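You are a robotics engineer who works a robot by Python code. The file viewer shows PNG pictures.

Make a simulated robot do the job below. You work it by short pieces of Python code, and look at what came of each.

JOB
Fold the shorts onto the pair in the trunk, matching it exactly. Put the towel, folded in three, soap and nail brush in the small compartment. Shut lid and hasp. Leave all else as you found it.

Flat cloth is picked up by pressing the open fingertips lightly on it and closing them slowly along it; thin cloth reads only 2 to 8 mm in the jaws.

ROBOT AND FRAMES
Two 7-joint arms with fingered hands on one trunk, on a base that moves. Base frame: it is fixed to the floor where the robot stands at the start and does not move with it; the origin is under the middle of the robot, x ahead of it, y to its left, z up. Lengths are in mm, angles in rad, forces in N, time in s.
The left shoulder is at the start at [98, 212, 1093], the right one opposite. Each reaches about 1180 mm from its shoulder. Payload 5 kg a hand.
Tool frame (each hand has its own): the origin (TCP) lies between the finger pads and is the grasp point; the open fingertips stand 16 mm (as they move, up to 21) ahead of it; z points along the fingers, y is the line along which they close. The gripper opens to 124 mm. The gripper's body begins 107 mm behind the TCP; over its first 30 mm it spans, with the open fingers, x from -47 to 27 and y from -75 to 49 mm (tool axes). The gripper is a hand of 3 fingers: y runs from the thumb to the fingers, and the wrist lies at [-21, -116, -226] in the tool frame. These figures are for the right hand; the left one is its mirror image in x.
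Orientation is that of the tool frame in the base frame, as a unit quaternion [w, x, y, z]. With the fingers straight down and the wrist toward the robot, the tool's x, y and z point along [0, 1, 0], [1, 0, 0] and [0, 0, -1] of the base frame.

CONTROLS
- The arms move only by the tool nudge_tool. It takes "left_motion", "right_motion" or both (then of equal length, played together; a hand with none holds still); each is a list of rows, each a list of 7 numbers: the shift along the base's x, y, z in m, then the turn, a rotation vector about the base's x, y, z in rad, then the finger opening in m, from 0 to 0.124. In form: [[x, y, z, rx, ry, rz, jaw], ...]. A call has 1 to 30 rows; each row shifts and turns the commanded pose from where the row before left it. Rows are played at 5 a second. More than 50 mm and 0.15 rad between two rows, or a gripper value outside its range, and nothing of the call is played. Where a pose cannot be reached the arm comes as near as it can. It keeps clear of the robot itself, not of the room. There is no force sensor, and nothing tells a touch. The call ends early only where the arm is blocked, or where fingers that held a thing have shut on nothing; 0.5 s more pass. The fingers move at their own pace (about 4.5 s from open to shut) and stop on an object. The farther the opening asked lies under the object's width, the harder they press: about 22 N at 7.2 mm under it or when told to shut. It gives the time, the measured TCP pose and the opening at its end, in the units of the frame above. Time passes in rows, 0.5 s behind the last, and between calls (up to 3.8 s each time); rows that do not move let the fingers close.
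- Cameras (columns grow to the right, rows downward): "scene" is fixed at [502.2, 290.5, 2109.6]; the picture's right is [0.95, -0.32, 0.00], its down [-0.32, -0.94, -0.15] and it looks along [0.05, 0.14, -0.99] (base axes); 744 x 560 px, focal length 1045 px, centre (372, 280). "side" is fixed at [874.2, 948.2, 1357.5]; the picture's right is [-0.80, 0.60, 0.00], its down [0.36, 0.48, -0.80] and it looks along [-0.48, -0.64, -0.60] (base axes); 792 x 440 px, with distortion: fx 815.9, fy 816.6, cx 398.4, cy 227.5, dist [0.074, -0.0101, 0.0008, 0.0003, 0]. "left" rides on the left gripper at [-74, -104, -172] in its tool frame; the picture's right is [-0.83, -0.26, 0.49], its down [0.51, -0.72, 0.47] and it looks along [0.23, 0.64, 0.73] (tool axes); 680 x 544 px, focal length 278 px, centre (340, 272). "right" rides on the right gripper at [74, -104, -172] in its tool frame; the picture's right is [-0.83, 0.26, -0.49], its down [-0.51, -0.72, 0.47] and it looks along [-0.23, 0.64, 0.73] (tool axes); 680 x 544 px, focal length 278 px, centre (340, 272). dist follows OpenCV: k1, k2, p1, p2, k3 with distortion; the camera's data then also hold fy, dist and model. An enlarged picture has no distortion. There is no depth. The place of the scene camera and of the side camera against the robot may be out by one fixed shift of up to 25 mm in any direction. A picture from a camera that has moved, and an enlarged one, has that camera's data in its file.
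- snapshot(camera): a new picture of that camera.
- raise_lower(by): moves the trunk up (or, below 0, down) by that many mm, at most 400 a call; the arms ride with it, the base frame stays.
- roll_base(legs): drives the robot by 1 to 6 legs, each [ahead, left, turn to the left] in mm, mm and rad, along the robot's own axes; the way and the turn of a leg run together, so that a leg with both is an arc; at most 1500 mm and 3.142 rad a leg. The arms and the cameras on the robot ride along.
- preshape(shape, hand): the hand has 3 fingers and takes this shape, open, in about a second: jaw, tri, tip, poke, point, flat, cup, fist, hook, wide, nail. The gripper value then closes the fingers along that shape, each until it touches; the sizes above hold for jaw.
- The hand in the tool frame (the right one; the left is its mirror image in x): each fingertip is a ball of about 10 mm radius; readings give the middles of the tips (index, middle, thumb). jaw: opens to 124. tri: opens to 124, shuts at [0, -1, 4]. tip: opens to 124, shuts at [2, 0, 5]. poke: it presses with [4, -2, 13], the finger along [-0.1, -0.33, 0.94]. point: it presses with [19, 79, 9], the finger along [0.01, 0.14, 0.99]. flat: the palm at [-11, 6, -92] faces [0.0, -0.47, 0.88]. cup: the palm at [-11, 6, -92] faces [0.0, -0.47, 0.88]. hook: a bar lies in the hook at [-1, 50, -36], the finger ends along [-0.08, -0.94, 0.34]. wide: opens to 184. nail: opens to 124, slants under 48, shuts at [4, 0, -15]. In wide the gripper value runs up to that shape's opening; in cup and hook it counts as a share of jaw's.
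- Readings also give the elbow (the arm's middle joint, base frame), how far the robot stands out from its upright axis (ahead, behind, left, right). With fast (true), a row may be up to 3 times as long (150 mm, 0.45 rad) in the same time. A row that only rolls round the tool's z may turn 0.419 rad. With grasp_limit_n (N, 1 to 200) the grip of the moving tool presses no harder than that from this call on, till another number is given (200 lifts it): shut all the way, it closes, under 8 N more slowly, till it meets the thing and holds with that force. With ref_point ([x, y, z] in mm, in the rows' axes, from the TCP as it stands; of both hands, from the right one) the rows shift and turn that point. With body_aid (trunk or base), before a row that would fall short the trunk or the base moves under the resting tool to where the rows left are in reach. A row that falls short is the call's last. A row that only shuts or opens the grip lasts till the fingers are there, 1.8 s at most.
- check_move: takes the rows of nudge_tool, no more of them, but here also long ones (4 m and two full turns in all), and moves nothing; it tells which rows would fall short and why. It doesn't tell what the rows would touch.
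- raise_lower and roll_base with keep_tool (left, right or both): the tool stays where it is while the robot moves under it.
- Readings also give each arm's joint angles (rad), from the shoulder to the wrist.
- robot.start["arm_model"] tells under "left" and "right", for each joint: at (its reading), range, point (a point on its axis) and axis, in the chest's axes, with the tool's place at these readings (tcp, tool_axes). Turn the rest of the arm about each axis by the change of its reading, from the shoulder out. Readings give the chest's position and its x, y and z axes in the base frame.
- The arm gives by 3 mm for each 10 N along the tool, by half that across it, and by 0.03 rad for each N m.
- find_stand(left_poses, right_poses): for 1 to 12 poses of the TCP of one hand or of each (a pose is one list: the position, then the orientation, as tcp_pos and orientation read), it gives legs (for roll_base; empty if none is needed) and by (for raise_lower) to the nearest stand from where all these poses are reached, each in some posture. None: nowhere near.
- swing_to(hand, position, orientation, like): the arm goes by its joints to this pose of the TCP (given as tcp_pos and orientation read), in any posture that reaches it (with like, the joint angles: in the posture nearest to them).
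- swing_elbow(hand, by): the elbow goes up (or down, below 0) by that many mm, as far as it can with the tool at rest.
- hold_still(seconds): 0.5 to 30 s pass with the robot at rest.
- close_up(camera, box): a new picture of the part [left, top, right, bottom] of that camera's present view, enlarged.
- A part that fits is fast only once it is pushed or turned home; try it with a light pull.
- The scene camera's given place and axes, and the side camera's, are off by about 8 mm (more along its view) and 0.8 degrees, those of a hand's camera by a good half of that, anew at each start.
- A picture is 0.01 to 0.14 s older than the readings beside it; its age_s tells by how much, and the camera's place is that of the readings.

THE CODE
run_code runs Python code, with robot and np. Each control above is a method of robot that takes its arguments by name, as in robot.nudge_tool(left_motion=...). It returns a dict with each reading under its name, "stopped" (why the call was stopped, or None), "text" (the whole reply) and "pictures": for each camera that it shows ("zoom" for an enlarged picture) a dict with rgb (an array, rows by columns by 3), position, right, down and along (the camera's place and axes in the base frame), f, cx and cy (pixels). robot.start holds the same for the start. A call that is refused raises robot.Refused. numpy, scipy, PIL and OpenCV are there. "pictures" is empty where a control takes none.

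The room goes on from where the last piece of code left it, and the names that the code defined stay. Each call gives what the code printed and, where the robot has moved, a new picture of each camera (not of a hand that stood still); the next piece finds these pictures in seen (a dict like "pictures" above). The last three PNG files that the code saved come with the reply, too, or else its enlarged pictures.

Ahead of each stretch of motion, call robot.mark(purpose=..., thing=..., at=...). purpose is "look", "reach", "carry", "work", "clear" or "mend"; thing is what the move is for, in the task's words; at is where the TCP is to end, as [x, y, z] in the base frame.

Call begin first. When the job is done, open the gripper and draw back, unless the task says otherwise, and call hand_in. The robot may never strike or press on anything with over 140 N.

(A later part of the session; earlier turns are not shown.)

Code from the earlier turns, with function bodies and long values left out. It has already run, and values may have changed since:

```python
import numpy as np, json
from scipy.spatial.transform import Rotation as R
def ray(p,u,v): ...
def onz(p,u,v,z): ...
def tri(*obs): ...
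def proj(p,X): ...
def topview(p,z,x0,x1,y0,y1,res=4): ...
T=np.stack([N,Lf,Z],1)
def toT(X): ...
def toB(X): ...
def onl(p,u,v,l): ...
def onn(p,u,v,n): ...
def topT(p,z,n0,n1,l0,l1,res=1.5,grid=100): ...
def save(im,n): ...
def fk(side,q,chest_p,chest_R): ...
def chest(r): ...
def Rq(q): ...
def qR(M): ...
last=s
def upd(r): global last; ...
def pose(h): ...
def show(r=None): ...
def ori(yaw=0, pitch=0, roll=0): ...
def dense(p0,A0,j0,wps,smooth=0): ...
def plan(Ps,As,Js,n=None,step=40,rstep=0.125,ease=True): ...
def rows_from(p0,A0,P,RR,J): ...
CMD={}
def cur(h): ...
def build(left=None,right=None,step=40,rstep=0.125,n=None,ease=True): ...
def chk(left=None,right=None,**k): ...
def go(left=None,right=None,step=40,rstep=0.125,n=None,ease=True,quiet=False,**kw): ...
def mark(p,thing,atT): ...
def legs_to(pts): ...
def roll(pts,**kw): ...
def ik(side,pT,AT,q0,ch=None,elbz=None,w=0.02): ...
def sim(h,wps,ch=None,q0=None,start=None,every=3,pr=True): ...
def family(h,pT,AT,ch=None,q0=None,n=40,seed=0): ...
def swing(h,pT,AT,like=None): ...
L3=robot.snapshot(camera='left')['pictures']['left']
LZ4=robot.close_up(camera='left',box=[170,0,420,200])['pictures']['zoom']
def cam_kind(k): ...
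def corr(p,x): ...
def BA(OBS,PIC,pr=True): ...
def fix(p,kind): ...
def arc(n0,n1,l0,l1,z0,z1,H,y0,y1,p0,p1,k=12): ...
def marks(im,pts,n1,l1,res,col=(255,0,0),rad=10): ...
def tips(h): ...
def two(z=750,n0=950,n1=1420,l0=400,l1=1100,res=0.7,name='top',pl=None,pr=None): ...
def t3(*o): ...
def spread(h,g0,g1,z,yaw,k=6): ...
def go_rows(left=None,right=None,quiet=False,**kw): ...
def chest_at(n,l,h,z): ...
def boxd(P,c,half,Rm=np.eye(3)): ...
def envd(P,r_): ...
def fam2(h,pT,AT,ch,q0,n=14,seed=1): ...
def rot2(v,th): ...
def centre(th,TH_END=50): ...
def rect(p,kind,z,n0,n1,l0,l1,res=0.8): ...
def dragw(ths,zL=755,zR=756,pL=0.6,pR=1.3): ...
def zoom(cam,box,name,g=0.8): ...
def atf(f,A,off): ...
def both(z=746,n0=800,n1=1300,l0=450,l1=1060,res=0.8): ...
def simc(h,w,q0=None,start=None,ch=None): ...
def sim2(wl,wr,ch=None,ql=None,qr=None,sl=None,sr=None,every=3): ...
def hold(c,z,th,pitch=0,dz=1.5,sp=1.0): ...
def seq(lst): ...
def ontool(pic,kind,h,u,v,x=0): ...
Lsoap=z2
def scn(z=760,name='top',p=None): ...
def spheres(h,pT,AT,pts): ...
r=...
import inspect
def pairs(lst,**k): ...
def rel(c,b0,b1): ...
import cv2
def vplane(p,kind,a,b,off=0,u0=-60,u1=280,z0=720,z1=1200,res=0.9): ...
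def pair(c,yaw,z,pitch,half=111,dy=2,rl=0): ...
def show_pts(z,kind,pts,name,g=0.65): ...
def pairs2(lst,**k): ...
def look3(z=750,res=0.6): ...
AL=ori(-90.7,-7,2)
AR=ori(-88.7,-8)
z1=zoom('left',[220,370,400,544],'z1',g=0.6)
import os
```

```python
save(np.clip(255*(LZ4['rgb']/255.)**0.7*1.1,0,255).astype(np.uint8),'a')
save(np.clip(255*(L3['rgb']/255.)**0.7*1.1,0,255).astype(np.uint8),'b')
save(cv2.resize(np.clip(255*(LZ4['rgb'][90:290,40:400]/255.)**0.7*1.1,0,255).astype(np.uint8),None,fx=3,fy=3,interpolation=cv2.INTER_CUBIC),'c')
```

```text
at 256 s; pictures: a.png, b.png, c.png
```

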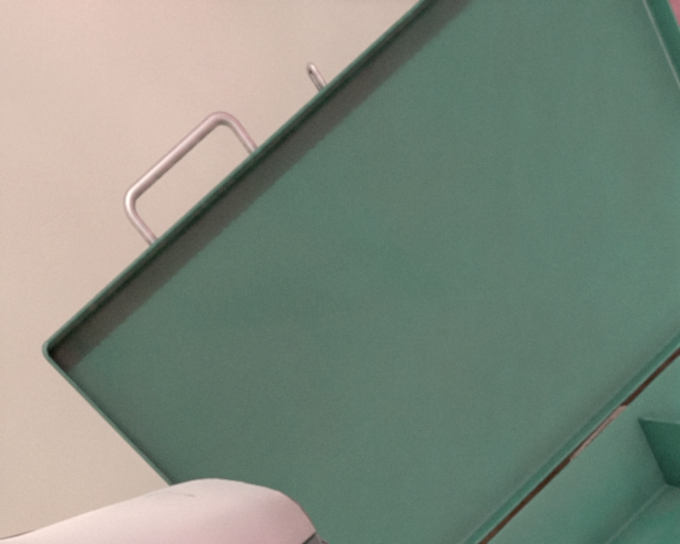

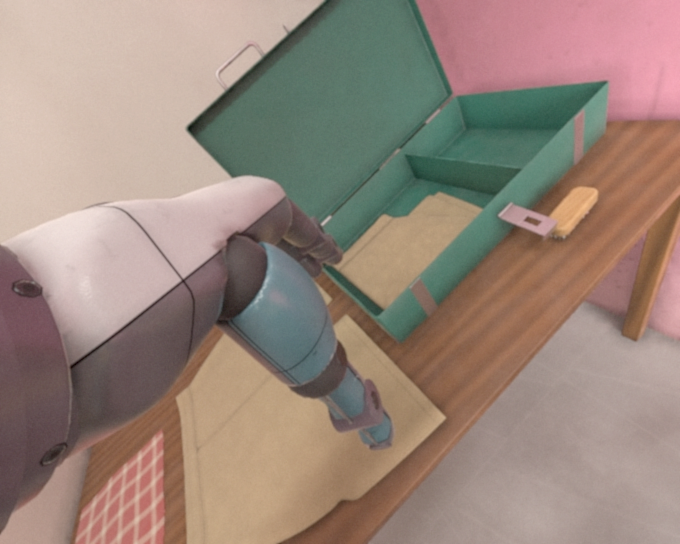

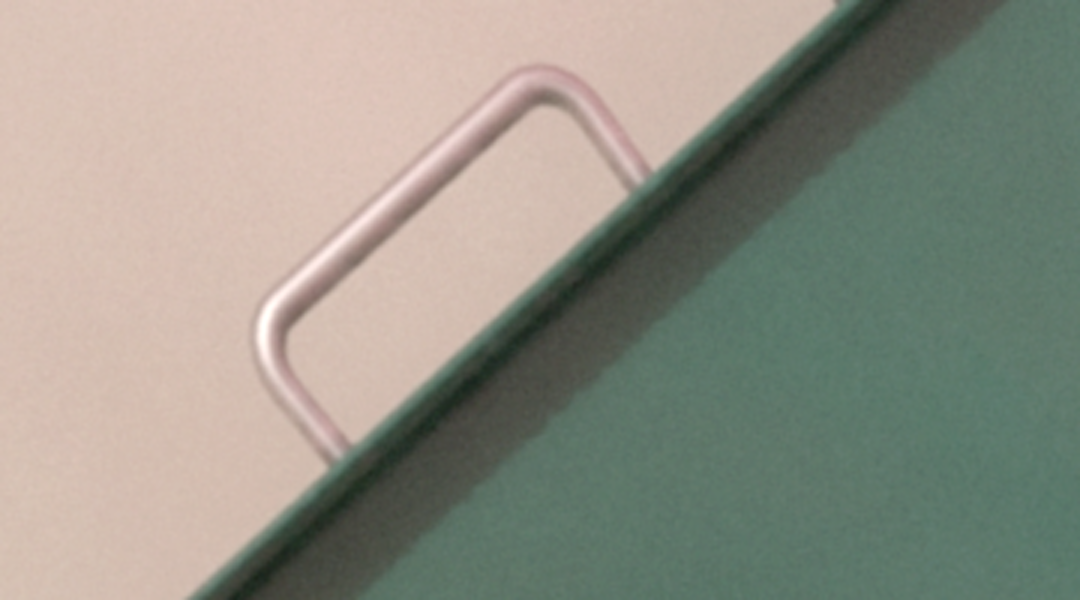

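```python
save(np.clip(255*(Lsoap['rgb']/255.)**0.6*1.1,0,255).astype(np.uint8),'a');print(toT(Lsoap['position']).round(),Lsoap['f'])
zs=zoom('left',[265,385,335,500],'b',g=0.55);print(toT(zs['position']).round())
z2=zoom('right',[0,0,120,96],'c',g=0.55);print(toT(z2['position']).round())
```

```text
[ 895.  343. 1042.] 757.5
[1043.  117. 1012.]
[ 973.  119. 1016.]
at 256 s; pictures: a.png, b.png, c.png
```

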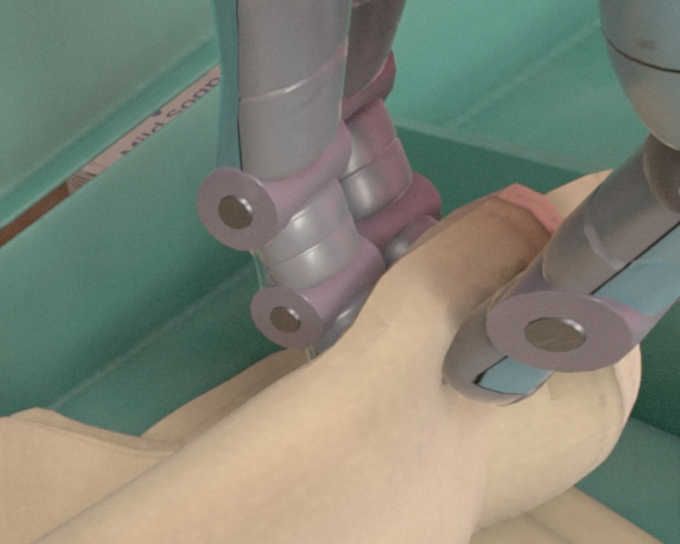

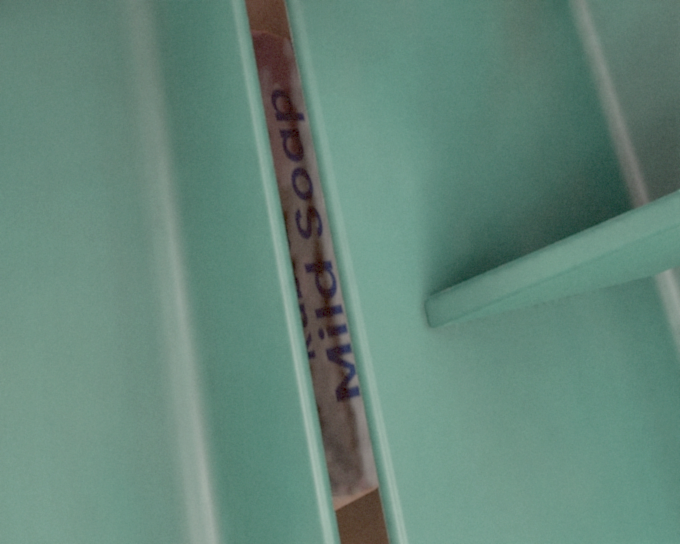

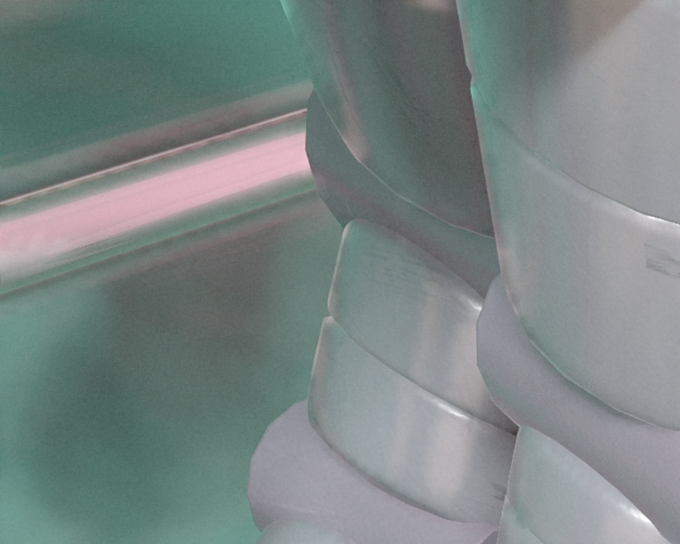

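```python
HING=np.array([1185.,837.]);
def wire(a,rad=378,off=2.2,l=300):
    b=np.radians(a+off);return np.array([HING[0]-rad*np.cos(b),l,HING[1]+rad*np.sin(b)])
print(wire(102),wire(0))
def evalseq(h,wps,q0,ch):
    out=[];q=np.array(q0)
    for p,A in wps:
        q,e,pts=ik(h,np.array(p,float),A,q,ch=ch)
        S=spheres(h,np.array(p,float),A,pts);cp=toT(ch[0])
        tor=np.min([np.linalg.norm(s_[:2]-cp[:2])-r_ for s_,r_ in zip(S[0][:13],S[1][:13])])
        out.append((e,q.copy(),pts[3],tor,S))
    return out
for b in [(380,430,-10,1300),(380,400,0,1300),(400,380,5,1300),(420,450,-20,1300),(400,330,0,1300),(420,350,10,1371),(380,380,0,1230)]:
    ch=chest_at(b[0],b[1],np.radians(b[2]),b[3]);print('==',b)
    o=evalseq('left',[(wire(a),ori(0,45)) for a in(102,75,50,25,0)],[0.5,0.55,-0.5,1.8,0.2,-1.1,0.6],ch)
    for e,q,el,tor,S in o[::2]: print(' L',round(e),q.round(2),el.round(),round(tor))
    o2=evalseq('right',[([1273,72,760],ori(0,0)),([1050,0,800],ori(0,0)),([778,112,760],ori(0,0))],[0.55,0.22,-0.65,1.56,0.02,-1.18,0.64],ch)
    for e,q,el,tor,S in o2:
        a=o[-1][4];dd=np.min(np.linalg.norm(a[0][:,None]-S[0][None],axis=2)-a[1][:,None]-S[1][None])
        print(' R',round(e),q.round(2),el.round(),round(tor),'arms(closed)',round(dd))
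```

```text
[1277.7  300.  1203.5] [807.3 300.  851.5]
== (380, 430, -10, 1300)
 L 0 [ 1.2  0.1 -0.6  1.8 -0.4 -1.3  0.7] [850. 603. 995.] 447
 L 0 [ 0.9  0.1 -0.9  2.4 -0.8 -1.8  0.7] [723. 616. 883.] 234
 L 0 [ 0.5  0.4 -1.3  2.2 -1.2 -1.6  1.3] [567. 755. 839.] 81
 R 0 [ 1.1  0.3 -0.5  1.1  0.5 -1.   0.1] [715.  35. 975.] 498 arms(closed) 107
 R 0 [ 0.7  0.6 -0.3  1.8  0.6 -1.2  0.2] [506. -82. 928.] 482 arms(closed) 205
 R 0 [ 0.   0.6 -0.1  2.4  0.3 -1.2  0.4] [245. -41. 916.] 324 arms(closed) 32
== (380, 400, 0, 1300)
 L 0 [ 1.2 -0.  -0.7  1.7 -0.4 -1.2  0.7] [ 819.  589. 1002.] 426
 L 0 [ 0.9  0.1 -1.   2.4 -0.7 -1.7  0.7] [682. 611. 880.] 220
 L 0 [ 0.5  0.4 -1.4  2.2 -1.2 -1.5  1.3] [510. 752. 839.] 70
 R 0 [ 1.   0.5 -0.4  1.2  0.5 -1.1  0.2] [719. -11. 958.] 513 arms(closed) 144
 R 0 [ 0.5  0.7 -0.1  1.9  0.6 -1.2  0.3] [ 513. -130.  942.] 499 arms(closed) 230
 R 0 [-0.2  0.6  0.   2.4  0.2 -1.2  0.5] [254. -75. 936.] 308 arms(closed) 32
== (400, 380, 5, 1300)
 L 0 [ 1.2 -0.1 -0.7  1.7 -0.3 -1.2  0.7] [817. 580. 996.] 408
 L 0 [ 0.9  0.  -1.   2.4 -0.7 -1.7  0.6] [675. 604. 874.] 199
 L 0 [ 0.5  0.4 -1.4  2.2 -1.2 -1.5  1.3] [494. 750. 841.] 54
 R 0 [ 0.9  0.6 -0.3  1.4  0.5 -1.1  0.3] [727. -47. 948.] 513 arms(closed) 174
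 R 0 [ 0.3  0.8  0.   2.   0.6 -1.2  0.4] [ 519. -154.  945.] 496 arms(closed) 230
 R 0 [-0.3  0.5  0.1  2.5  0.2 -1.1  0.5] [256. -83. 953.] 282 arms(closed) 32
== (420, 450, -20, 1300)
 L 0 [ 1.1  0.3 -0.5  1.9 -0.4 -1.4  0.7] [906. 614. 975.] 452
 L 0 [ 0.9  0.2 -0.9  2.5 -0.9 -1.9  0.7] [790. 602. 880.] 216
 L 0 [ 0.5  0.4 -1.4  2.2 -1.3 -1.8  1.3] [652. 747. 839.] 66
 R 0 [ 1.1  0.2 -0.6  1.   0.5 -1.   0. ] [714.  57. 973.] 468 arms(closed) 89
 R 0 [ 0.8  0.5 -0.4  1.8  0.6 -1.2  0.1] [506. -46. 915.] 455 arms(closed) 171
 R 0 [ 0.1  0.7 -0.3  2.3  0.4 -1.2  0.3] [238. -19. 917.] 307 arms(closed) 32
== (400, 330, 0, 1300)
 L 0 [ 1.2  0.1 -0.6  1.8 -0.3 -1.3  0.6] [824. 573. 984.] 431
 L 8 [ 1.4  0.4 -1.4  2.5 -0.3 -2.   1.3] [ 851.  714. 1077.] 216
 L 0 [ 1.   0.5 -1.9  2.3 -1.  -1.9  1.5] [688. 747. 925.] 65
 R 0 [ 1.   0.4 -0.4  1.3  0.4 -1.1  0.3] [730. -59. 939.] 483 arms(closed) 189
 R 0 [ 0.5  0.7 -0.2  2.   0.5 -1.3  0.4] [ 533. -179.  924.] 467 arms(closed) 230
 R 0 [-0.1  0.6 -0.2  2.5  0.  -1.2  0.7] [ 301. -160.  935.] 251 arms(closed) 32
== (420, 350, 10, 1371)
 L 0 [ 0.9 -0.1 -0.7  1.6 -0.3 -1.1  0.7] [ 757.  575. 1049.] 394
 L 0 [ 0.5  0.1 -1.   2.4 -0.7 -1.4  0.7] [566. 622. 922.] 190
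 L 0 [ 0.2  0.4 -1.3  2.1 -1.2 -1.2  1.4] [386. 726. 918.] 64
 R 0 [ 0.6  0.6 -0.4  1.2  0.4 -0.9  0.4] [ 729.  -60. 1018.] 513 arms(closed) 209
 R 0 [ 0.   0.8 -0.1  1.9  0.5 -1.1  0.5] [ 524. -190. 1027.] 499 arms(closed) 230
 R 0 [-0.5  0.6 -0.1  2.3 -0.  -1.   0.7] [ 292. -148. 1033.] 281 arms(closed) 32
== (380, 380, 0, 1230)
 L 0 [ 1.4  0.  -0.6  1.8 -0.3 -1.3  0.6] [858. 575. 965.] 445
 L 0 [ 1.1  0.  -0.9  2.5 -0.6 -1.9  0.6] [763. 578. 856.] 222
 L 0 [ 0.9  0.4 -1.7  2.4 -1.1 -1.9  1.3] [661. 739. 815.] 82
 R 0 [ 1.1  0.5 -0.4  1.4  0.5 -1.2  0.2] [733. -36. 890.] 512 arms(closed) 130
 R 0 [ 0.6  0.7 -0.1  2.   0.6 -1.4  0.3] [ 539. -142.  866.] 492 arms(closed) 196
 R 28 [ 0.7  1.4 -1.   2.5  0.2 -1.1  1.4] [ 494. -297. 1111.] 284 arms(closed) 32
at 256 s; pictures: none, as the robot has not moved
```

```python
def pit_l(a): return 28+22*a/102
for b in [(300,450,-12,1300),(300,420,-10,1300),(330,450,-15,1330),(290,480,-20,1270),(330,430,-10,1371)]:
    ch=chest_at(b[0],b[1],np.radians(b[2]),b[3]);print('==',b)
    o=evalseq('left',[(wire(a),ori(0,pit_l(a))) for a in(102,75,50,25,0)],[0.5,0.55,-0.5,1.8,0.2,-1.1,0.6],ch)
    for e,q,el,tor,S in o: print(' L',round(e),q.round(2),el.round(),round(tor),{k:round(v) for k,v in envd(*S).items() if v<45 and k in('table','leftw')})
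    o2=evalseq('right',[([1273,72,760],ori(0,0)),([1050,0,800],ori(-25,10)),([778,112,760],ori(0,0))],[0.55,0.22,-0.65,1.56,0.02,-1.18,0.64],ch)
    for e,q,el,tor,S in o2:
        a=o[-1][4];dd=np.min(np.linalg.norm(a[0][:,None]-S[0][None],axis=2)-a[1][:,None]-S[1][None])
        print(' R',round(e),q.round(2),el.round(),round(tor),'arms(closed)',round(dd))
```

```text
== (300, 450, -12, 1300)
 L 0 [ 1.3  0.1 -0.6  1.6 -0.5 -1.1  0.8] [ 792.  605. 1017.] 475 {}
 L 0 [ 1.1  0.1 -0.6  2.  -0.5 -1.5  0.7] [749. 604. 965.] 407 {}
 L 0 [ 0.9  0.1 -0.8  2.3 -0.6 -1.7  0.7] [679. 607. 903.] 305 {}
 L 0 [ 0.7  0.2 -0.9  2.3 -0.8 -1.7  0.8] [578. 655. 847.] 205 {}
 L 0 [ 0.5  0.3 -1.   2.2 -0.8 -1.6  1.1] [500. 720. 829.] 157 {}
 R 0 [ 1.4  0.1 -0.4  0.4  0.5 -0.8 -0.2] [ 731.  119. 1085.] 528 arms(closed) 72
 R 0 [ 0.7  0.2 -0.1  1.6 -0.  -1.2  0.3] [487. 110. 862.] 368 arms(closed) 84
 R 0 [ 0.2  0.4 -0.1  2.2  0.3 -1.3  0.1] [242.  63. 849.] 323 arms(closed) 12
== (300, 420, -10, 1300)
 L 0 [ 1.3  0.1 -0.6  1.6 -0.4 -1.1  0.8] [ 784.  595. 1014.] 473 {}
 L 0 [ 1.1  0.1 -0.6  2.  -0.4 -1.5  0.7] [741. 597. 961.] 406 {}
 L 0 [ 0.9  0.1 -0.7  2.3 -0.6 -1.7  0.6] [669. 601. 900.] 301 {}
 L 0 [ 0.7  0.2 -0.9  2.4 -0.7 -1.7  0.8] [563. 650. 845.] 201 {}
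 L 0 [ 0.5  0.3 -1.   2.2 -0.8 -1.6  1. ] [482. 715. 831.] 155 {}
 R 0 [ 1.4  0.1 -0.4  0.6  0.5 -0.8 -0.1] [ 721.   87. 1054.] 523 arms(closed) 69
 R 0 [ 0.7  0.2 -0.1  1.7 -0.  -1.2  0.4] [483.  67. 861.] 372 arms(closed) 105
 R 0 [ 0.2  0.5 -0.1  2.2  0.3 -1.3  0.2] [246.   8. 860.] 325 arms(closed) 12
== (330, 450, -15, 1330)
 L 0 [ 1.1  0.2 -0.6  1.6 -0.5 -1.1  0.8] [ 798.  617. 1026.] 469 {}
 L 0 [ 1.   0.2 -0.6  2.  -0.5 -1.5  0.7] [752. 617. 975.] 398 {}
 L 0 [ 0.8  0.1 -0.8  2.3 -0.7 -1.7  0.7] [675. 622. 916.] 291 {}
 L 0 [ 0.5  0.2 -0.9  2.3 -0.8 -1.7  0.9] [574. 672. 869.] 191 {}
 L 0 [ 0.4  0.3 -1.   2.2 -0.9 -1.6  1.1] [504. 732. 860.] 146 {}
 R 4 [ 1.4  0.  -0.8  0.2  0.9 -0.6 -0.2] [ 750.  140. 1148.] 524 arms(closed) 110
 R 200 [ 1.5  0.   0.7  0.  -0.8 -0.8  0.1] [ 739.   78. 1166.] 536 arms(closed) 157
 R 345 [ 1.3  0.2  1.7  0.  -1.  -1.2 -0.9] [ 652.   15. 1064.] 390 arms(closed) 12
== (290, 480, -20, 1270)
 L 0 [ 1.3  0.2 -0.5  1.6 -0.5 -1.2  0.7] [813. 596. 989.] 492 {}
 L 0 [ 1.2  0.1 -0.5  2.  -0.5 -1.6  0.6] [773. 585. 941.] 424 {}
 L 0 [ 1.   0.1 -0.6  2.3 -0.6 -1.8  0.6] [706. 582. 881.] 323 {}
 L 0 [ 0.8  0.1 -0.8  2.4 -0.8 -1.8  0.7] [608. 632. 820.] 223 {'table': 24}
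 L 0 [ 0.6  0.2 -0.9  2.2 -0.8 -1.7  1. ] [527. 710. 796.] 171 {}
 R 18 [ 1.6 -0.1 -0.6  0.2  0.7 -0.7 -0.3] [ 724.  154. 1119.] 520 arms(closed) 73
 R 184 [ 1.7 -0.   0.7  0.  -0.8 -0.8  0.1] [ 712.   90. 1146.] 539 arms(closed) 126
 R 340 [ 1.5  0.1  1.5  0.  -0.9 -1.3 -0.8] [ 649.   32. 1059.] 415 arms(closed) 12
== (330, 430, -10, 1371)
 L 0 [ 1.   0.1 -0.6  1.5 -0.5 -1.   0.9] [ 756.  612. 1068.] 462 {}
 L 0 [ 0.8  0.1 -0.7  1.9 -0.5 -1.4  0.8] [ 701.  627. 1009.] 388 {}
 L 0 [ 0.6  0.1 -0.8  2.2 -0.6 -1.6  0.8] [617. 640. 949.] 293 {}
 L 0 [ 0.4  0.2 -0.9  2.2 -0.8 -1.6  0.9] [513. 685. 909.] 194 {}
 L 0 [ 0.2  0.3 -1.   2.1 -0.8 -1.4  1.2] [449. 727. 902.] 152 {}
 R 20 [ 1.2  0.1 -0.6  0.2  0.7 -0.6 -0.2] [ 738.  135. 1171.] 524 arms(closed) 127
 R 185 [ 1.3  0.1  0.7  0.  -0.8 -0.7  0.2] [ 729.   80. 1183.] 533 arms(closed) 165
 R 328 [ 1.1  0.2  1.9  0.  -1.1 -1.1 -0.9] [ 636.   17. 1081.] 401 arms(closed) 12
at 256 s; pictures: none, as the robot has not moved
```

```python
b0=np.array([430,483,-45.6]);b1=np.array([320,400,-8.])
wl=[([1110,35,890],ori(-88,0,2),20),([1075,50,990],ori(-70,20),35),([1030,50,1120],ori(-45,42),50)]
wr=[([897,36,890],ori(-85,-3),20),([840,10,950],ori(-68,5),35),([740,-10,990],ori(-45,10),50)]
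ql,qr=sim2(wl,wr,every=2)
for t in np.linspace(0,1,5):
    b=b0+(b1-b0)*t;ch=chest_at(b[0],b[1],np.radians(b[2]),1371)
    out=[]
    for h,q in(('left',ql),('right',qr)):
        p,A,pts=fk(h,q,*ch);S=spheres(h,toT(p),T.T@A,toT(pts))
        out.append((toT(p).round(),toT(pts[3]).round(),{k:round(v) for k,v in envd(*S).items() if v<70}))
    print(b,out)
```

```text
0 err 0.0 0.0 arms 19 L {'lid': 44, 'trunk': 34} [1023.  553. 1160.] [1.17, 0.64, -1.22, 1.29, 1.22, -0.87, -0.22] R {'trunk': 31} [460. 190. 940.] [0.57, -0.01, -0.6, 1.65, -0.31, -1.84, 1.21]
2 err 0.0 0.0 arms 13 L {} [1030.  611. 1166.] [1.12, 0.76, -1.15, 1.54, 1.07, -0.79, 0.05] R {} [451. 169. 943.] [0.59, 0.03, -0.64, 1.77, -0.32, -1.88, 1.12]
4 err 0.0 0.0 arms 30 L {} [1020.  659. 1147.] [0.99, 0.83, -1.01, 1.75, 0.75, -0.75, 0.42] R {} [408. 138. 942.] [0.58, 0.14, -0.66, 1.93, -0.27, -1.84, 1.0]
6 err 0.0 0.0 arms 48 L {} [ 997.  677. 1112.] [0.85, 0.81, -0.84, 1.94, 0.37, -0.86, 0.73] R {} [355. 110. 944.] [0.54, 0.26, -0.64, 2.08, -0.17, -1.77, 0.88]
8 err 0.0 0.0 arms 74 L {} [ 971.  663. 1073.] [0.76, 0.73, -0.75, 2.08, 0.03, -1.04, 0.92] R {} [289.  86. 952.] [0.49, 0.4, -0.58, 2.22, -0.02, -1.67, 0.78]
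10 err 0.0 0.0 arms 100 L {} [ 951.  638. 1046.] [0.73, 0.64, -0.73, 2.14, -0.21, -1.18, 1.01] R {} [235.  68. 967.] [0.44, 0.51, -0.52, 2.3, 0.11, -1.57, 0.7]
[430.  483.  -45.6] [(array([1031.,   50., 1129.]), array([ 950.,  636., 1049.]), {}), (array([742., -13., 997.]), array([238.,  63., 968.]), {})]
[402.5 462.2 -36.2] [(array([1066.,  133., 1129.]), array([ 891.,  699., 1049.]), {}), (array([792.,  24., 997.]), array([281.,  17., 968.]), {})]
[375.  441.5 -26.8] [(array([1084.,  225., 1129.]), array([ 818.,  754., 1049.]), {}), (array([831.,  73., 997.]), array([328., -18., 968.]), {})]
[347.5 420.8 -17.4] [(array([1082.,  323., 1129.]), array([ 734.,  802., 1049.]), {}), (array([857., 132., 997.]), array([376., -40., 968.]), {})]
[320. 400.  -8.] [(array([1060.,  424., 1129.]), array([ 639.,  839., 1049.]), {}), (array([870., 198., 997.]), array([424., -50., 968.]), {'rightw': 2})]
at 256 s; pictures: none, as the robot has not moved
```

```python
b1=np.array([322,412,-9.])
wl=[([1118,35,890],ori(-90,0,0),20),([1095,50,990],ori(-75,20),35),([1040,40,1120],ori(-48,42),50)]
wr=[([893,40,890],ori(-86,-3),20),([835,45,950],ori(-76,5),35),([770,45,980],ori(-60,10),50)]
ql,qr=sim2(wl,wr,every=2)
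for t in np.linspace(0,1,5):
    b=b0+(b1-b0)*t;ch=chest_at(b[0],b[1],np.radians(b[2]),1371)
    out=[]
    for h,q in(('left',ql),('right',qr)):
        p,A,pts=fk(h,q,*ch);S=spheres(h,toT(p),T.T@A,toT(pts))
        out.append((toT(p).round(),toT(pts[3]).round(),{k:round(v) for k,v in envd(*S).items() if v<70}))
    print(b,out)
```

```text
0 err 0.0 0.0 arms 25 L {'lid': 38, 'trunk': 34} [1022.  551. 1160.] [1.17, 0.64, -1.22, 1.27, 1.25, -0.88, -0.25] R {'trunk': 27} [460. 192. 939.] [0.57, -0.02, -0.6, 1.65, -0.31, -1.84, 1.21]
2 err 0.0 0.0 arms 23 L {} [1032.  609. 1169.] [1.13, 0.76, -1.14, 1.48, 1.19, -0.78, -0.08] R {} [460. 181. 943.] [0.59, 0.0, -0.64, 1.74, -0.35, -1.9, 1.17]
4 err 0.0 0.0 arms 34 L {} [1024.  663. 1157.] [1.02, 0.85, -1.01, 1.7, 0.9, -0.69, 0.26] R {} [427. 163. 937.] [0.56, 0.08, -0.68, 1.9, -0.35, -1.92, 1.09]
6 err 0.0 0.0 arms 33 L {} [ 999.  680. 1116.] [0.85, 0.82, -0.82, 1.89, 0.47, -0.78, 0.61] R {} [392. 144. 935.] [0.54, 0.16, -0.71, 2.05, -0.34, -1.92, 1.02]
8 err 0.0 0.0 arms 48 L {} [ 967.  664. 1068.] [0.74, 0.72, -0.7, 2.04, 0.1, -0.96, 0.83] R {} [345. 125. 935.] [0.51, 0.26, -0.7, 2.18, -0.28, -1.86, 0.94]
10 err 0.0 0.0 arms 69 L {} [ 942.  636. 1037.] [0.71, 0.62, -0.67, 2.11, -0.15, -1.1, 0.93] R {} [309. 111. 939.] [0.48, 0.34, -0.69, 2.27, -0.22, -1.8, 0.89]
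[430.  483.  -45.6] [(array([1041.,   40., 1129.]), array([ 941.,  634., 1039.]), {}), (array([772.,  42., 987.]), array([311., 106., 941.]), {})]
[403.  465.2 -36.5] [(array([1077.,  125., 1129.]), array([ 884.,  696., 1039.]), {}), (array([811.,  85., 987.]), array([346.,  75., 941.]), {})]
[376.  447.5 -27.3] [(array([1095.,  219., 1129.]), array([ 814.,  752., 1039.]), {}), (array([839., 137., 987.]), array([381.,  53., 941.]), {})]
[349.  429.8 -18.1] [(array([1096.,  318., 1129.]), array([ 733.,  800., 1039.]), {}), (array([856., 197., 987.]), array([417.,  41., 941.]), {})]
[322. 412.  -9.] [(array([1077.,  421., 1129.]), array([ 642.,  838., 1039.]), {}), (array([859., 262., 987.]), array([451.,  39., 941.]), {})]
at 256 s; pictures: none, as the robot has not moved
```

```python
mark('clear','towel',[1040,40,1120])
go(left=wl,right=wr,step=45,quiet=True)
show()
z4=robot.close_up(camera='scene',box=[500,110,744,400])['pictures']['zoom']
save(np.clip(255*(z4['rgb']/255.)**0.7*1.1,0,255).astype(np.uint8),'z1')
if toT(np.array(last['right_elbow']))[1]>50:
    mark('reach','lid',[1077,421,1125])
    roll([(322,412,np.radians(-9))])
```

```text
t 258.9 stopped None base [430. 483.] -0.796 chest [ 430.1  485.9 1371.5] stands [790.0, 260.0, 580.0, 430.0]
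  left [1040.7   39.5 1121.1] gap 48.3 y [0.5, -0.55, 0.67] z [0.44, -0.5, -0.75] elb [ 959.6  639.5 1056.1] q [0.76, 0.66, -0.73, 2.11, -0.15, -1.11, 0.99]
  right [771.2  46.3 980.3] gap 48.3 y [0.49, -0.85, 0.18] z [0.09, -0.16, -0.98] elb [310.2 111.7 938. ] q [0.48, 0.33, -0.7, 2.27, -0.23, -1.8, 0.89]
legs [[-64.6, -115.15, 0.64]]
t 261.2 stopped None base [326. 410.] -0.171 chest [ 321.6  413.2 1371.5] stands [790.0, 260.0, 580.0, 430.0]
  left [1078.   412.4 1120.4] gap 48.3 y [0.73, -0.15, 0.67] z [0.65, -0.14, -0.74] elb [ 657.8  849.6 1056. ] q [0.76, 0.66, -0.73, 2.11, -0.15, -1.11, 0.99]
  right [855.7 258.7 980. ] gap 48.3 y [0.9, -0.4, 0.18] z [0.16, -0.08, -0.98] elb [444.3  39.1 938. ] q [0.48, 0.33, -0.7, 2.27, -0.23, -1.8, 0.89]
at 261 s; pictures: scene, right, left, side, z1.png
```

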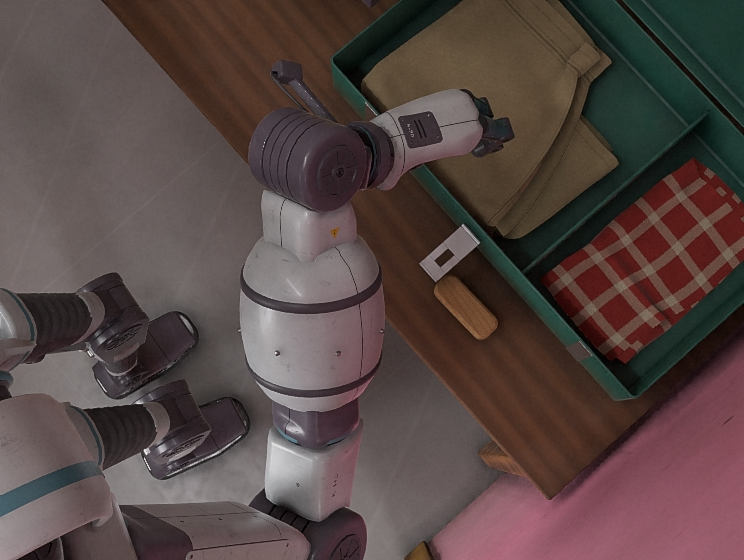

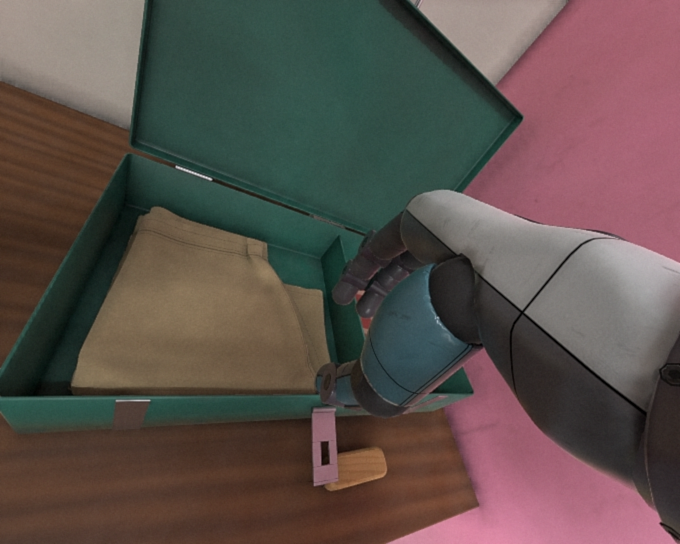

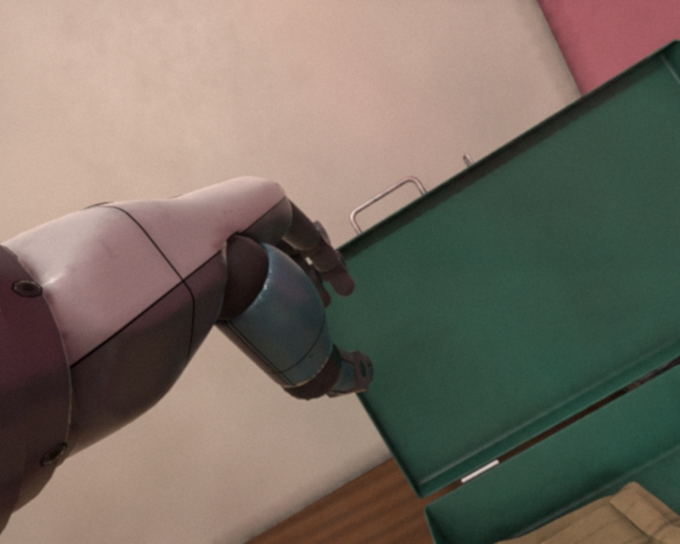

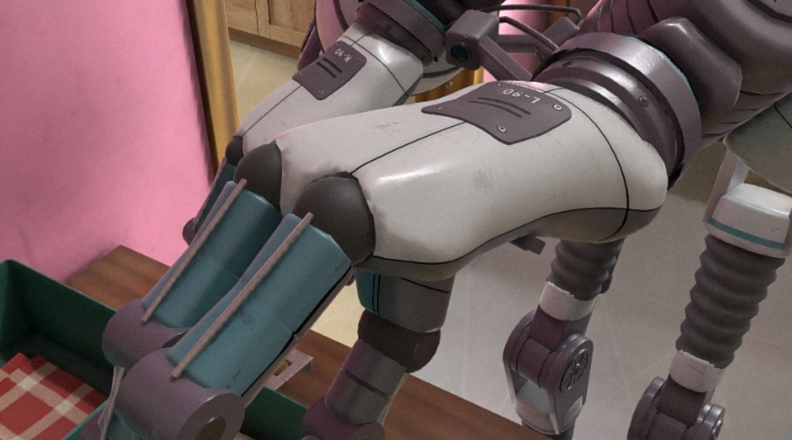

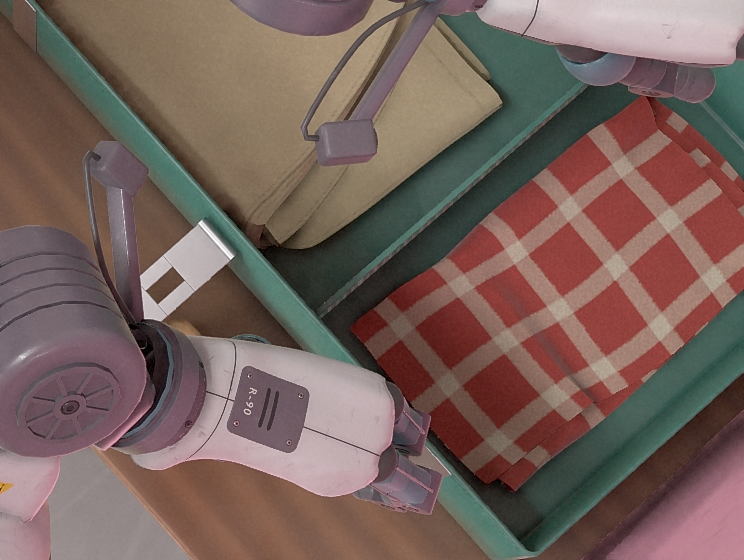

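```python
zh=zoom('left',[330,130,490,258],'z1',g=0.7)
zg=zoom('left',[400,420,555,544],'z2',g=0.6)
zr=zoom('right',[110,110,250,222],'z3',g=0.6)
Lq=seen['left'];Rq=seen['right'];print(toT(Lq['position']),toT(Rq['position']))
```

```text
[ 875.2  380.4 1180.1] [ 764.3  381.1 1129.4]
at 261 s; pictures: z1.png, z2.png, z3.png
```

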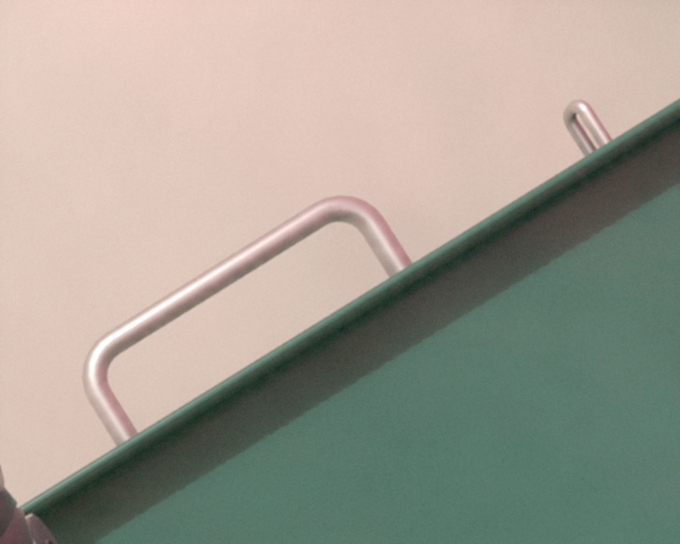

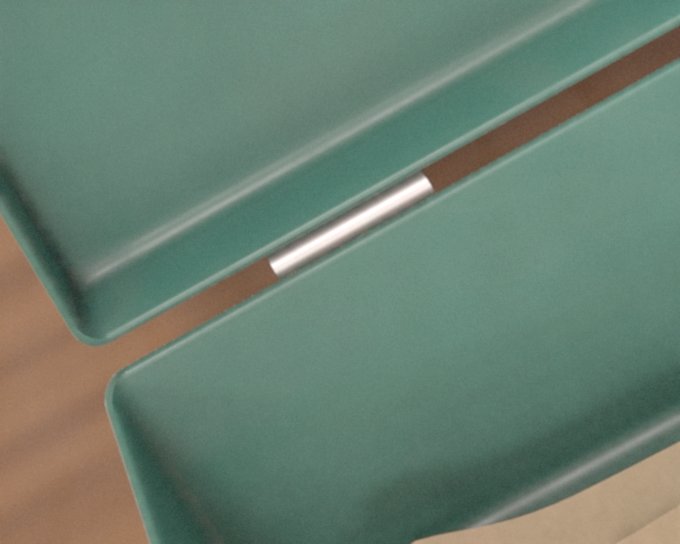

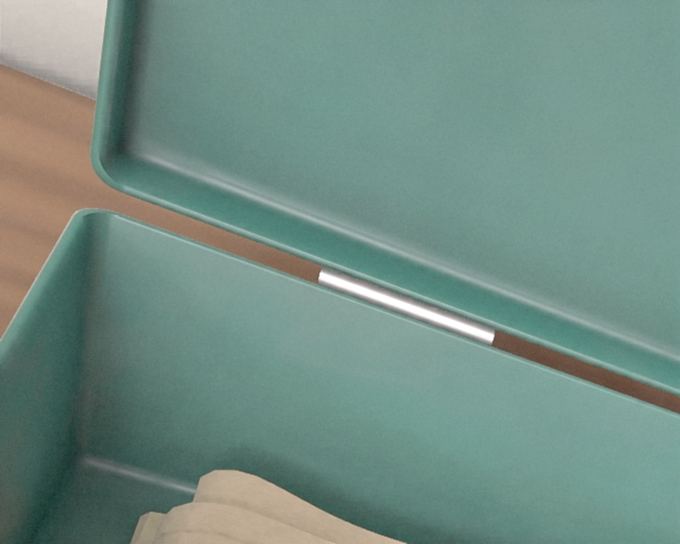

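```python
print('barrel',t3((zg,'L',274,267),(zr,'R',321,275)),t3((zg,'L',428,181),(zr,'R',493,339)))
print('trunk back-left corner',t3((zg,'L',113,378),(zr,'R',78,212)))
print('lid back-left corner',t3((zg,'L',85,341),(zr,'R',98,178)))
print('handle L corner',t3((zh,'L',97,362),(LZ4,'L',130,200)))
print('handle R corner',t3((zh,'L',345,208),(LZ4,'L',222,118)))
print('staple',t3((zh,'L',577,107),(LZ4,'L',312,68)))
print('handle feet',t3((zh,'L',126,439),(LZ4,'L',153,242)),t3((zh,'L',400,268),(LZ4,'L',253,151)))
print('lid front right corner',t3((Lq,'L',677,42),(Rq,'R',522,118)))
zs=zoom('scene',[600,0,744,140],'z1',g=0.6)
save(np.clip(255*(rect(zs,'S',837,1130,1260,40,260,0.25)/255.)**0.8,0,255).astype(np.uint8),'top')
```

```text
barrel (array([1189.5,  402. ,  839.6]), [1.6, 1.6]) (array([1189.5,  351.5,  838.5]), [1.5, 1.5])
trunk back-left corner (array([1197.5,  462.6,  826.3]), [0.5, 0.5])
lid back-left corner (array([1200.4,  461.6,  838.3]), [2.1, 2.1])
handle L corner (array([1237.1,  342.8, 1194.6]), [0.6, 0.6])
handle R corner (array([1183.1,  274.8, 1192.9]), [0.1, 0.1])
staple (array([1239.1,  179.8, 1181.7]), [1.6, 1.6])
handle feet (array([1250.6,  345.9, 1169.4]), [1.1, 1.1]) (array([1222.3,  255.7, 1169.9]), [1.3, 1.3])
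lid front right corner (array([1222.7,  -94.1, 1164.6]), [1.4, 1.4])
at 261 s; pictures: z1.png, top.png
```

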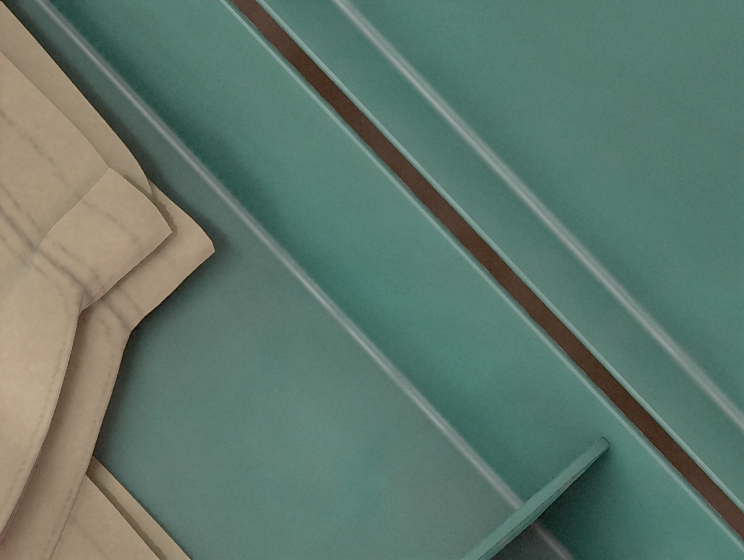

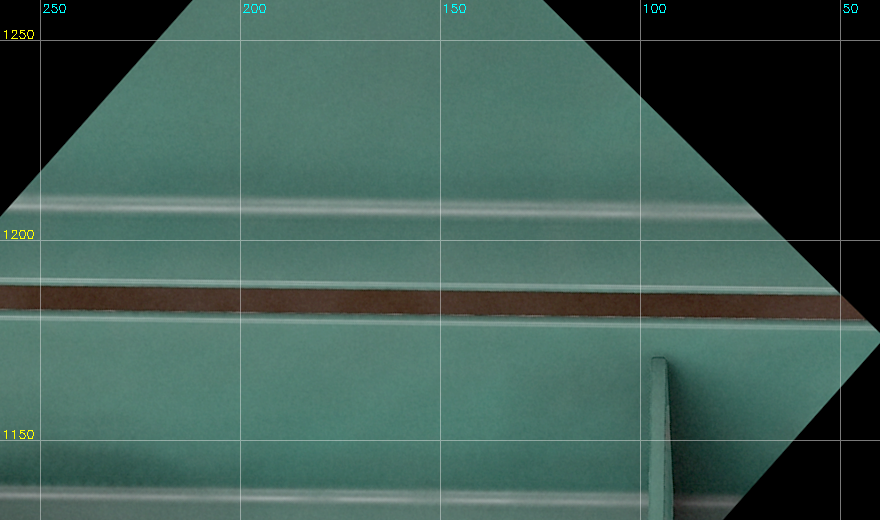

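```python
def onl(p,u,v,l):
    o,d=ray(p,u,v);o=toT(o);d=T.T@d;return o+d*(l-o[1])/d[1]
print(onl(fix(Rq,'R'),522,118,-107).round(),onl(fix(Lq,'L'),678,42,-107).round())
mark('reach','lid',[1200,298,1275])
r=upd(robot.raise_lower(by=-80,keep_tool='left'));CMD.clear();print(r['stopped']);show()
wl=[([1130,350,1210],ori(-5,35),40),([1205,298,1272],ori(-0.7,27),34)]
wr=[([810,150,905],ori(-20,5),65),([765,50,870],ori(-15,0),75)]
sim2(wl,wr,every=2)
```

```text
[1234. -107. 1167.] [1232. -107. 1162.]
None
t 263.1 stopped None base [325. 410.] -0.171 chest [ 367.6  404.4 1287.9] stands [790.0, 260.0, 580.0, 280.0]
Traceback (most recent call last):
  File "code124", line 5, in <module>
    r=upd(robot.raise_lower(by=-80,keep_tool='left'));CMD.clear();print(r['stopped']);show()
                                                                                      ~~~~^^
  File "code7", line 13, in show
    A=T.T@Rq(r[h+'_orientation'])
          ~~^^^^^^^^^^^^^^^^^^^^^
TypeError: 'dict' object is not callable
at 263 s; pictures: scene, right, side
```

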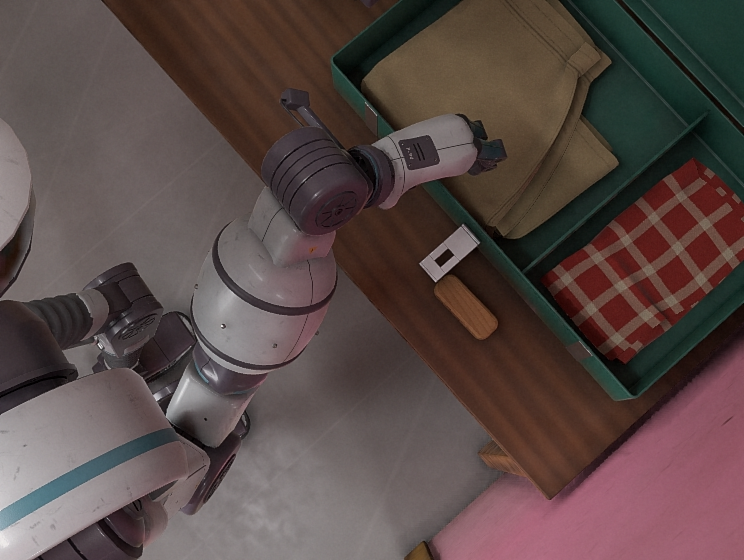

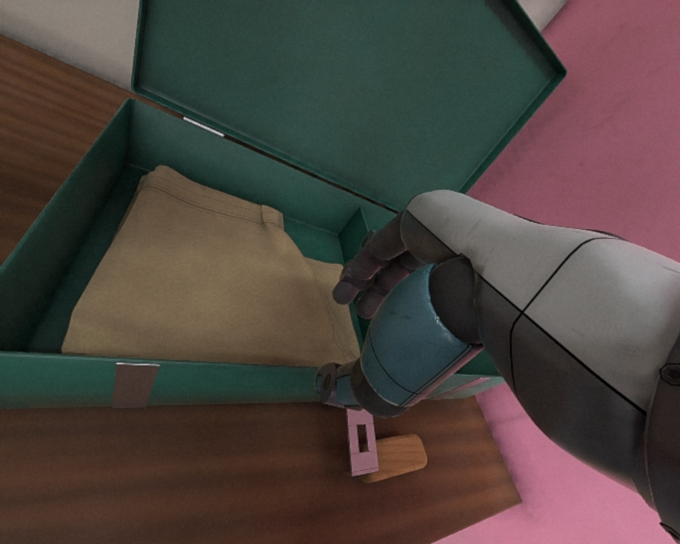

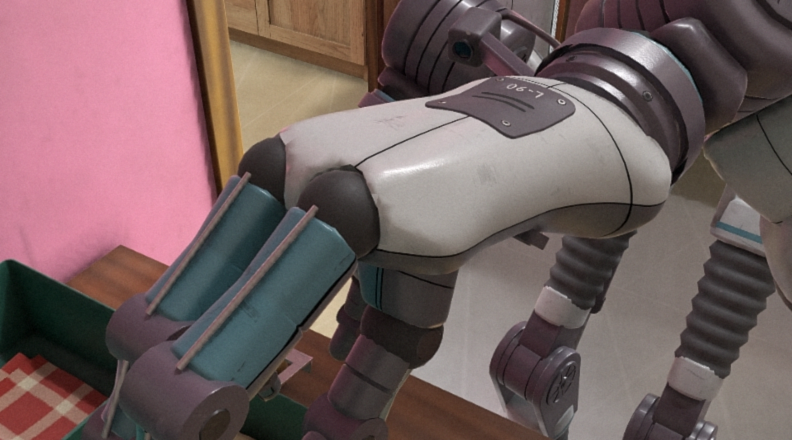

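```python
Rpic1=Rq;Lpic1=Lq
def Rq(q): return R.from_quat([q[1],q[2],q[3],q[0]]).as_matrix()
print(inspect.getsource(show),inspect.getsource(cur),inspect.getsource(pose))
show()
wl=[([1130,350,1210],ori(-5,35),40),([1200,298,1268],ori(-0.7,27),34)]
wr=[([810,150,905],ori(-20,5),65),([765,50,870],ori(-15,0),75)]
sim2(wl,wr,every=2)
```

```text
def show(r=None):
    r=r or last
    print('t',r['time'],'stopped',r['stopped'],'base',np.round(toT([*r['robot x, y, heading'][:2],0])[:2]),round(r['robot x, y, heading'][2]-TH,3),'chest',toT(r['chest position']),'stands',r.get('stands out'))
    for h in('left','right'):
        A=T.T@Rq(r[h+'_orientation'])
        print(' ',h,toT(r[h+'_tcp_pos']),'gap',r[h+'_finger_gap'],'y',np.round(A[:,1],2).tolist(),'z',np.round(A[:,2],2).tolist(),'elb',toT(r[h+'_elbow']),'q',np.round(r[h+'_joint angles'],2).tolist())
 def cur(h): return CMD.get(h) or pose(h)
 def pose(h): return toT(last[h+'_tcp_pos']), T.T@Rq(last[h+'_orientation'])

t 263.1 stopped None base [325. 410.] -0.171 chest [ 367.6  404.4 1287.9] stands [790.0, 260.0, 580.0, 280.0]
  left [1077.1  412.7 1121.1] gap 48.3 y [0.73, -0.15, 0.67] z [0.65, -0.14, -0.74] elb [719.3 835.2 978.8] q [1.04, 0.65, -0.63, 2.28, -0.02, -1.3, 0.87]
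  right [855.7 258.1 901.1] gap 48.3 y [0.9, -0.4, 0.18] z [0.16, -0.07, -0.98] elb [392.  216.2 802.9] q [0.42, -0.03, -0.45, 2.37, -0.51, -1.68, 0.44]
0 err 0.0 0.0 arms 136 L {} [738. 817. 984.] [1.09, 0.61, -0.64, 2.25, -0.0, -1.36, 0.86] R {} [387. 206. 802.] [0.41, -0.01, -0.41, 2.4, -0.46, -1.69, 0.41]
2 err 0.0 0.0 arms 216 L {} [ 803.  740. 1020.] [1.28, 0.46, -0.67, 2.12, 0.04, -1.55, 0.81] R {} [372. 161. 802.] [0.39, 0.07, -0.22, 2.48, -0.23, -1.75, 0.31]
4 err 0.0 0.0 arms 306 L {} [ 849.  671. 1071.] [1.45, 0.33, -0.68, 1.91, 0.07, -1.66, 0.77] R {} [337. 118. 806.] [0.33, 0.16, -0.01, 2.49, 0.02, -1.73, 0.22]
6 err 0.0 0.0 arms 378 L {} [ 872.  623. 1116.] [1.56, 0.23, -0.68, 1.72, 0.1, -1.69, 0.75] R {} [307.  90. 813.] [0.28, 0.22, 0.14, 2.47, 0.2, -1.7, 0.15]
at 263 s; pictures: none, as the robot has not moved
```

```python
wr=[([835,140,898],ori(-20,5),55),([790,60,880],ori(-14,0),60),([770,25,845],ori(-12,-3),60)]
sim2(wl,wr,every=2)
go(left=wl,right=wr,step=40)
zh2=zoom('left',[300,270,480,414],'z1',g=0.7)
```

```text
0 err 0.0 0.0 arms 132 L {} [735. 819. 983.] [1.08, 0.62, -0.64, 2.25, -0.01, -1.35, 0.86] R {} [390. 205. 802.] [0.42, -0.01, -0.41, 2.39, -0.46, -1.69, 0.41]
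2 err 0.0 0.0 arms 203 L {} [ 793.  754. 1012.] [1.25, 0.49, -0.67, 2.15, 0.03, -1.52, 0.81] R {} [385. 159. 803.] [0.42, 0.07, -0.21, 2.43, -0.22, -1.72, 0.32]
4 err 0.0 0.0 arms 291 L {} [ 836.  692. 1054.] [1.4, 0.37, -0.68, 1.99, 0.06, -1.64, 0.78] R {} [361. 113. 807.] [0.38, 0.16, -0.01, 2.44, 0.04, -1.74, 0.21]
6 err 0.0 0.0 arms 381 L {} [ 866.  637. 1102.] [1.53, 0.26, -0.68, 1.78, 0.09, -1.69, 0.76] R {} [320.  80. 815.] [0.31, 0.23, 0.16, 2.4, 0.25, -1.7, 0.11]
7 err 0.0 0.0 arms 404 L {} [ 872.  623. 1116.] [1.56, 0.23, -0.68, 1.72, 0.1, -1.69, 0.75] R {'trunk': 45} [308.  75. 817.] [0.29, 0.25, 0.19, 2.38, 0.29, -1.68, 0.08]
t 265.3 stopped None base [325. 410.] -0.171 chest [ 367.7  404.9 1288. ] stands [930.0, 260.0, 380.0, 510.0]
  left [1199.9  298.7 1268. ] gap 34.6 y [0.89, -0.01, 0.45] z [0.45, -0.0, -0.89] elb [ 871.5  621.9 1116. ] q [1.56, 0.23, -0.68, 1.72, 0.1, -1.7, 0.75]
  right [769.2  25.7 844.4] gap 58.4 y [0.98, -0.21, -0.05] z [-0.05, 0.01, -1.0] elb [281.9 -12.  851. ] q [0.25, 0.46, 0.09, 2.38, 0.37, -1.6, 0.3]
at 265 s; pictures: scene, right, left, side, z1.png
```

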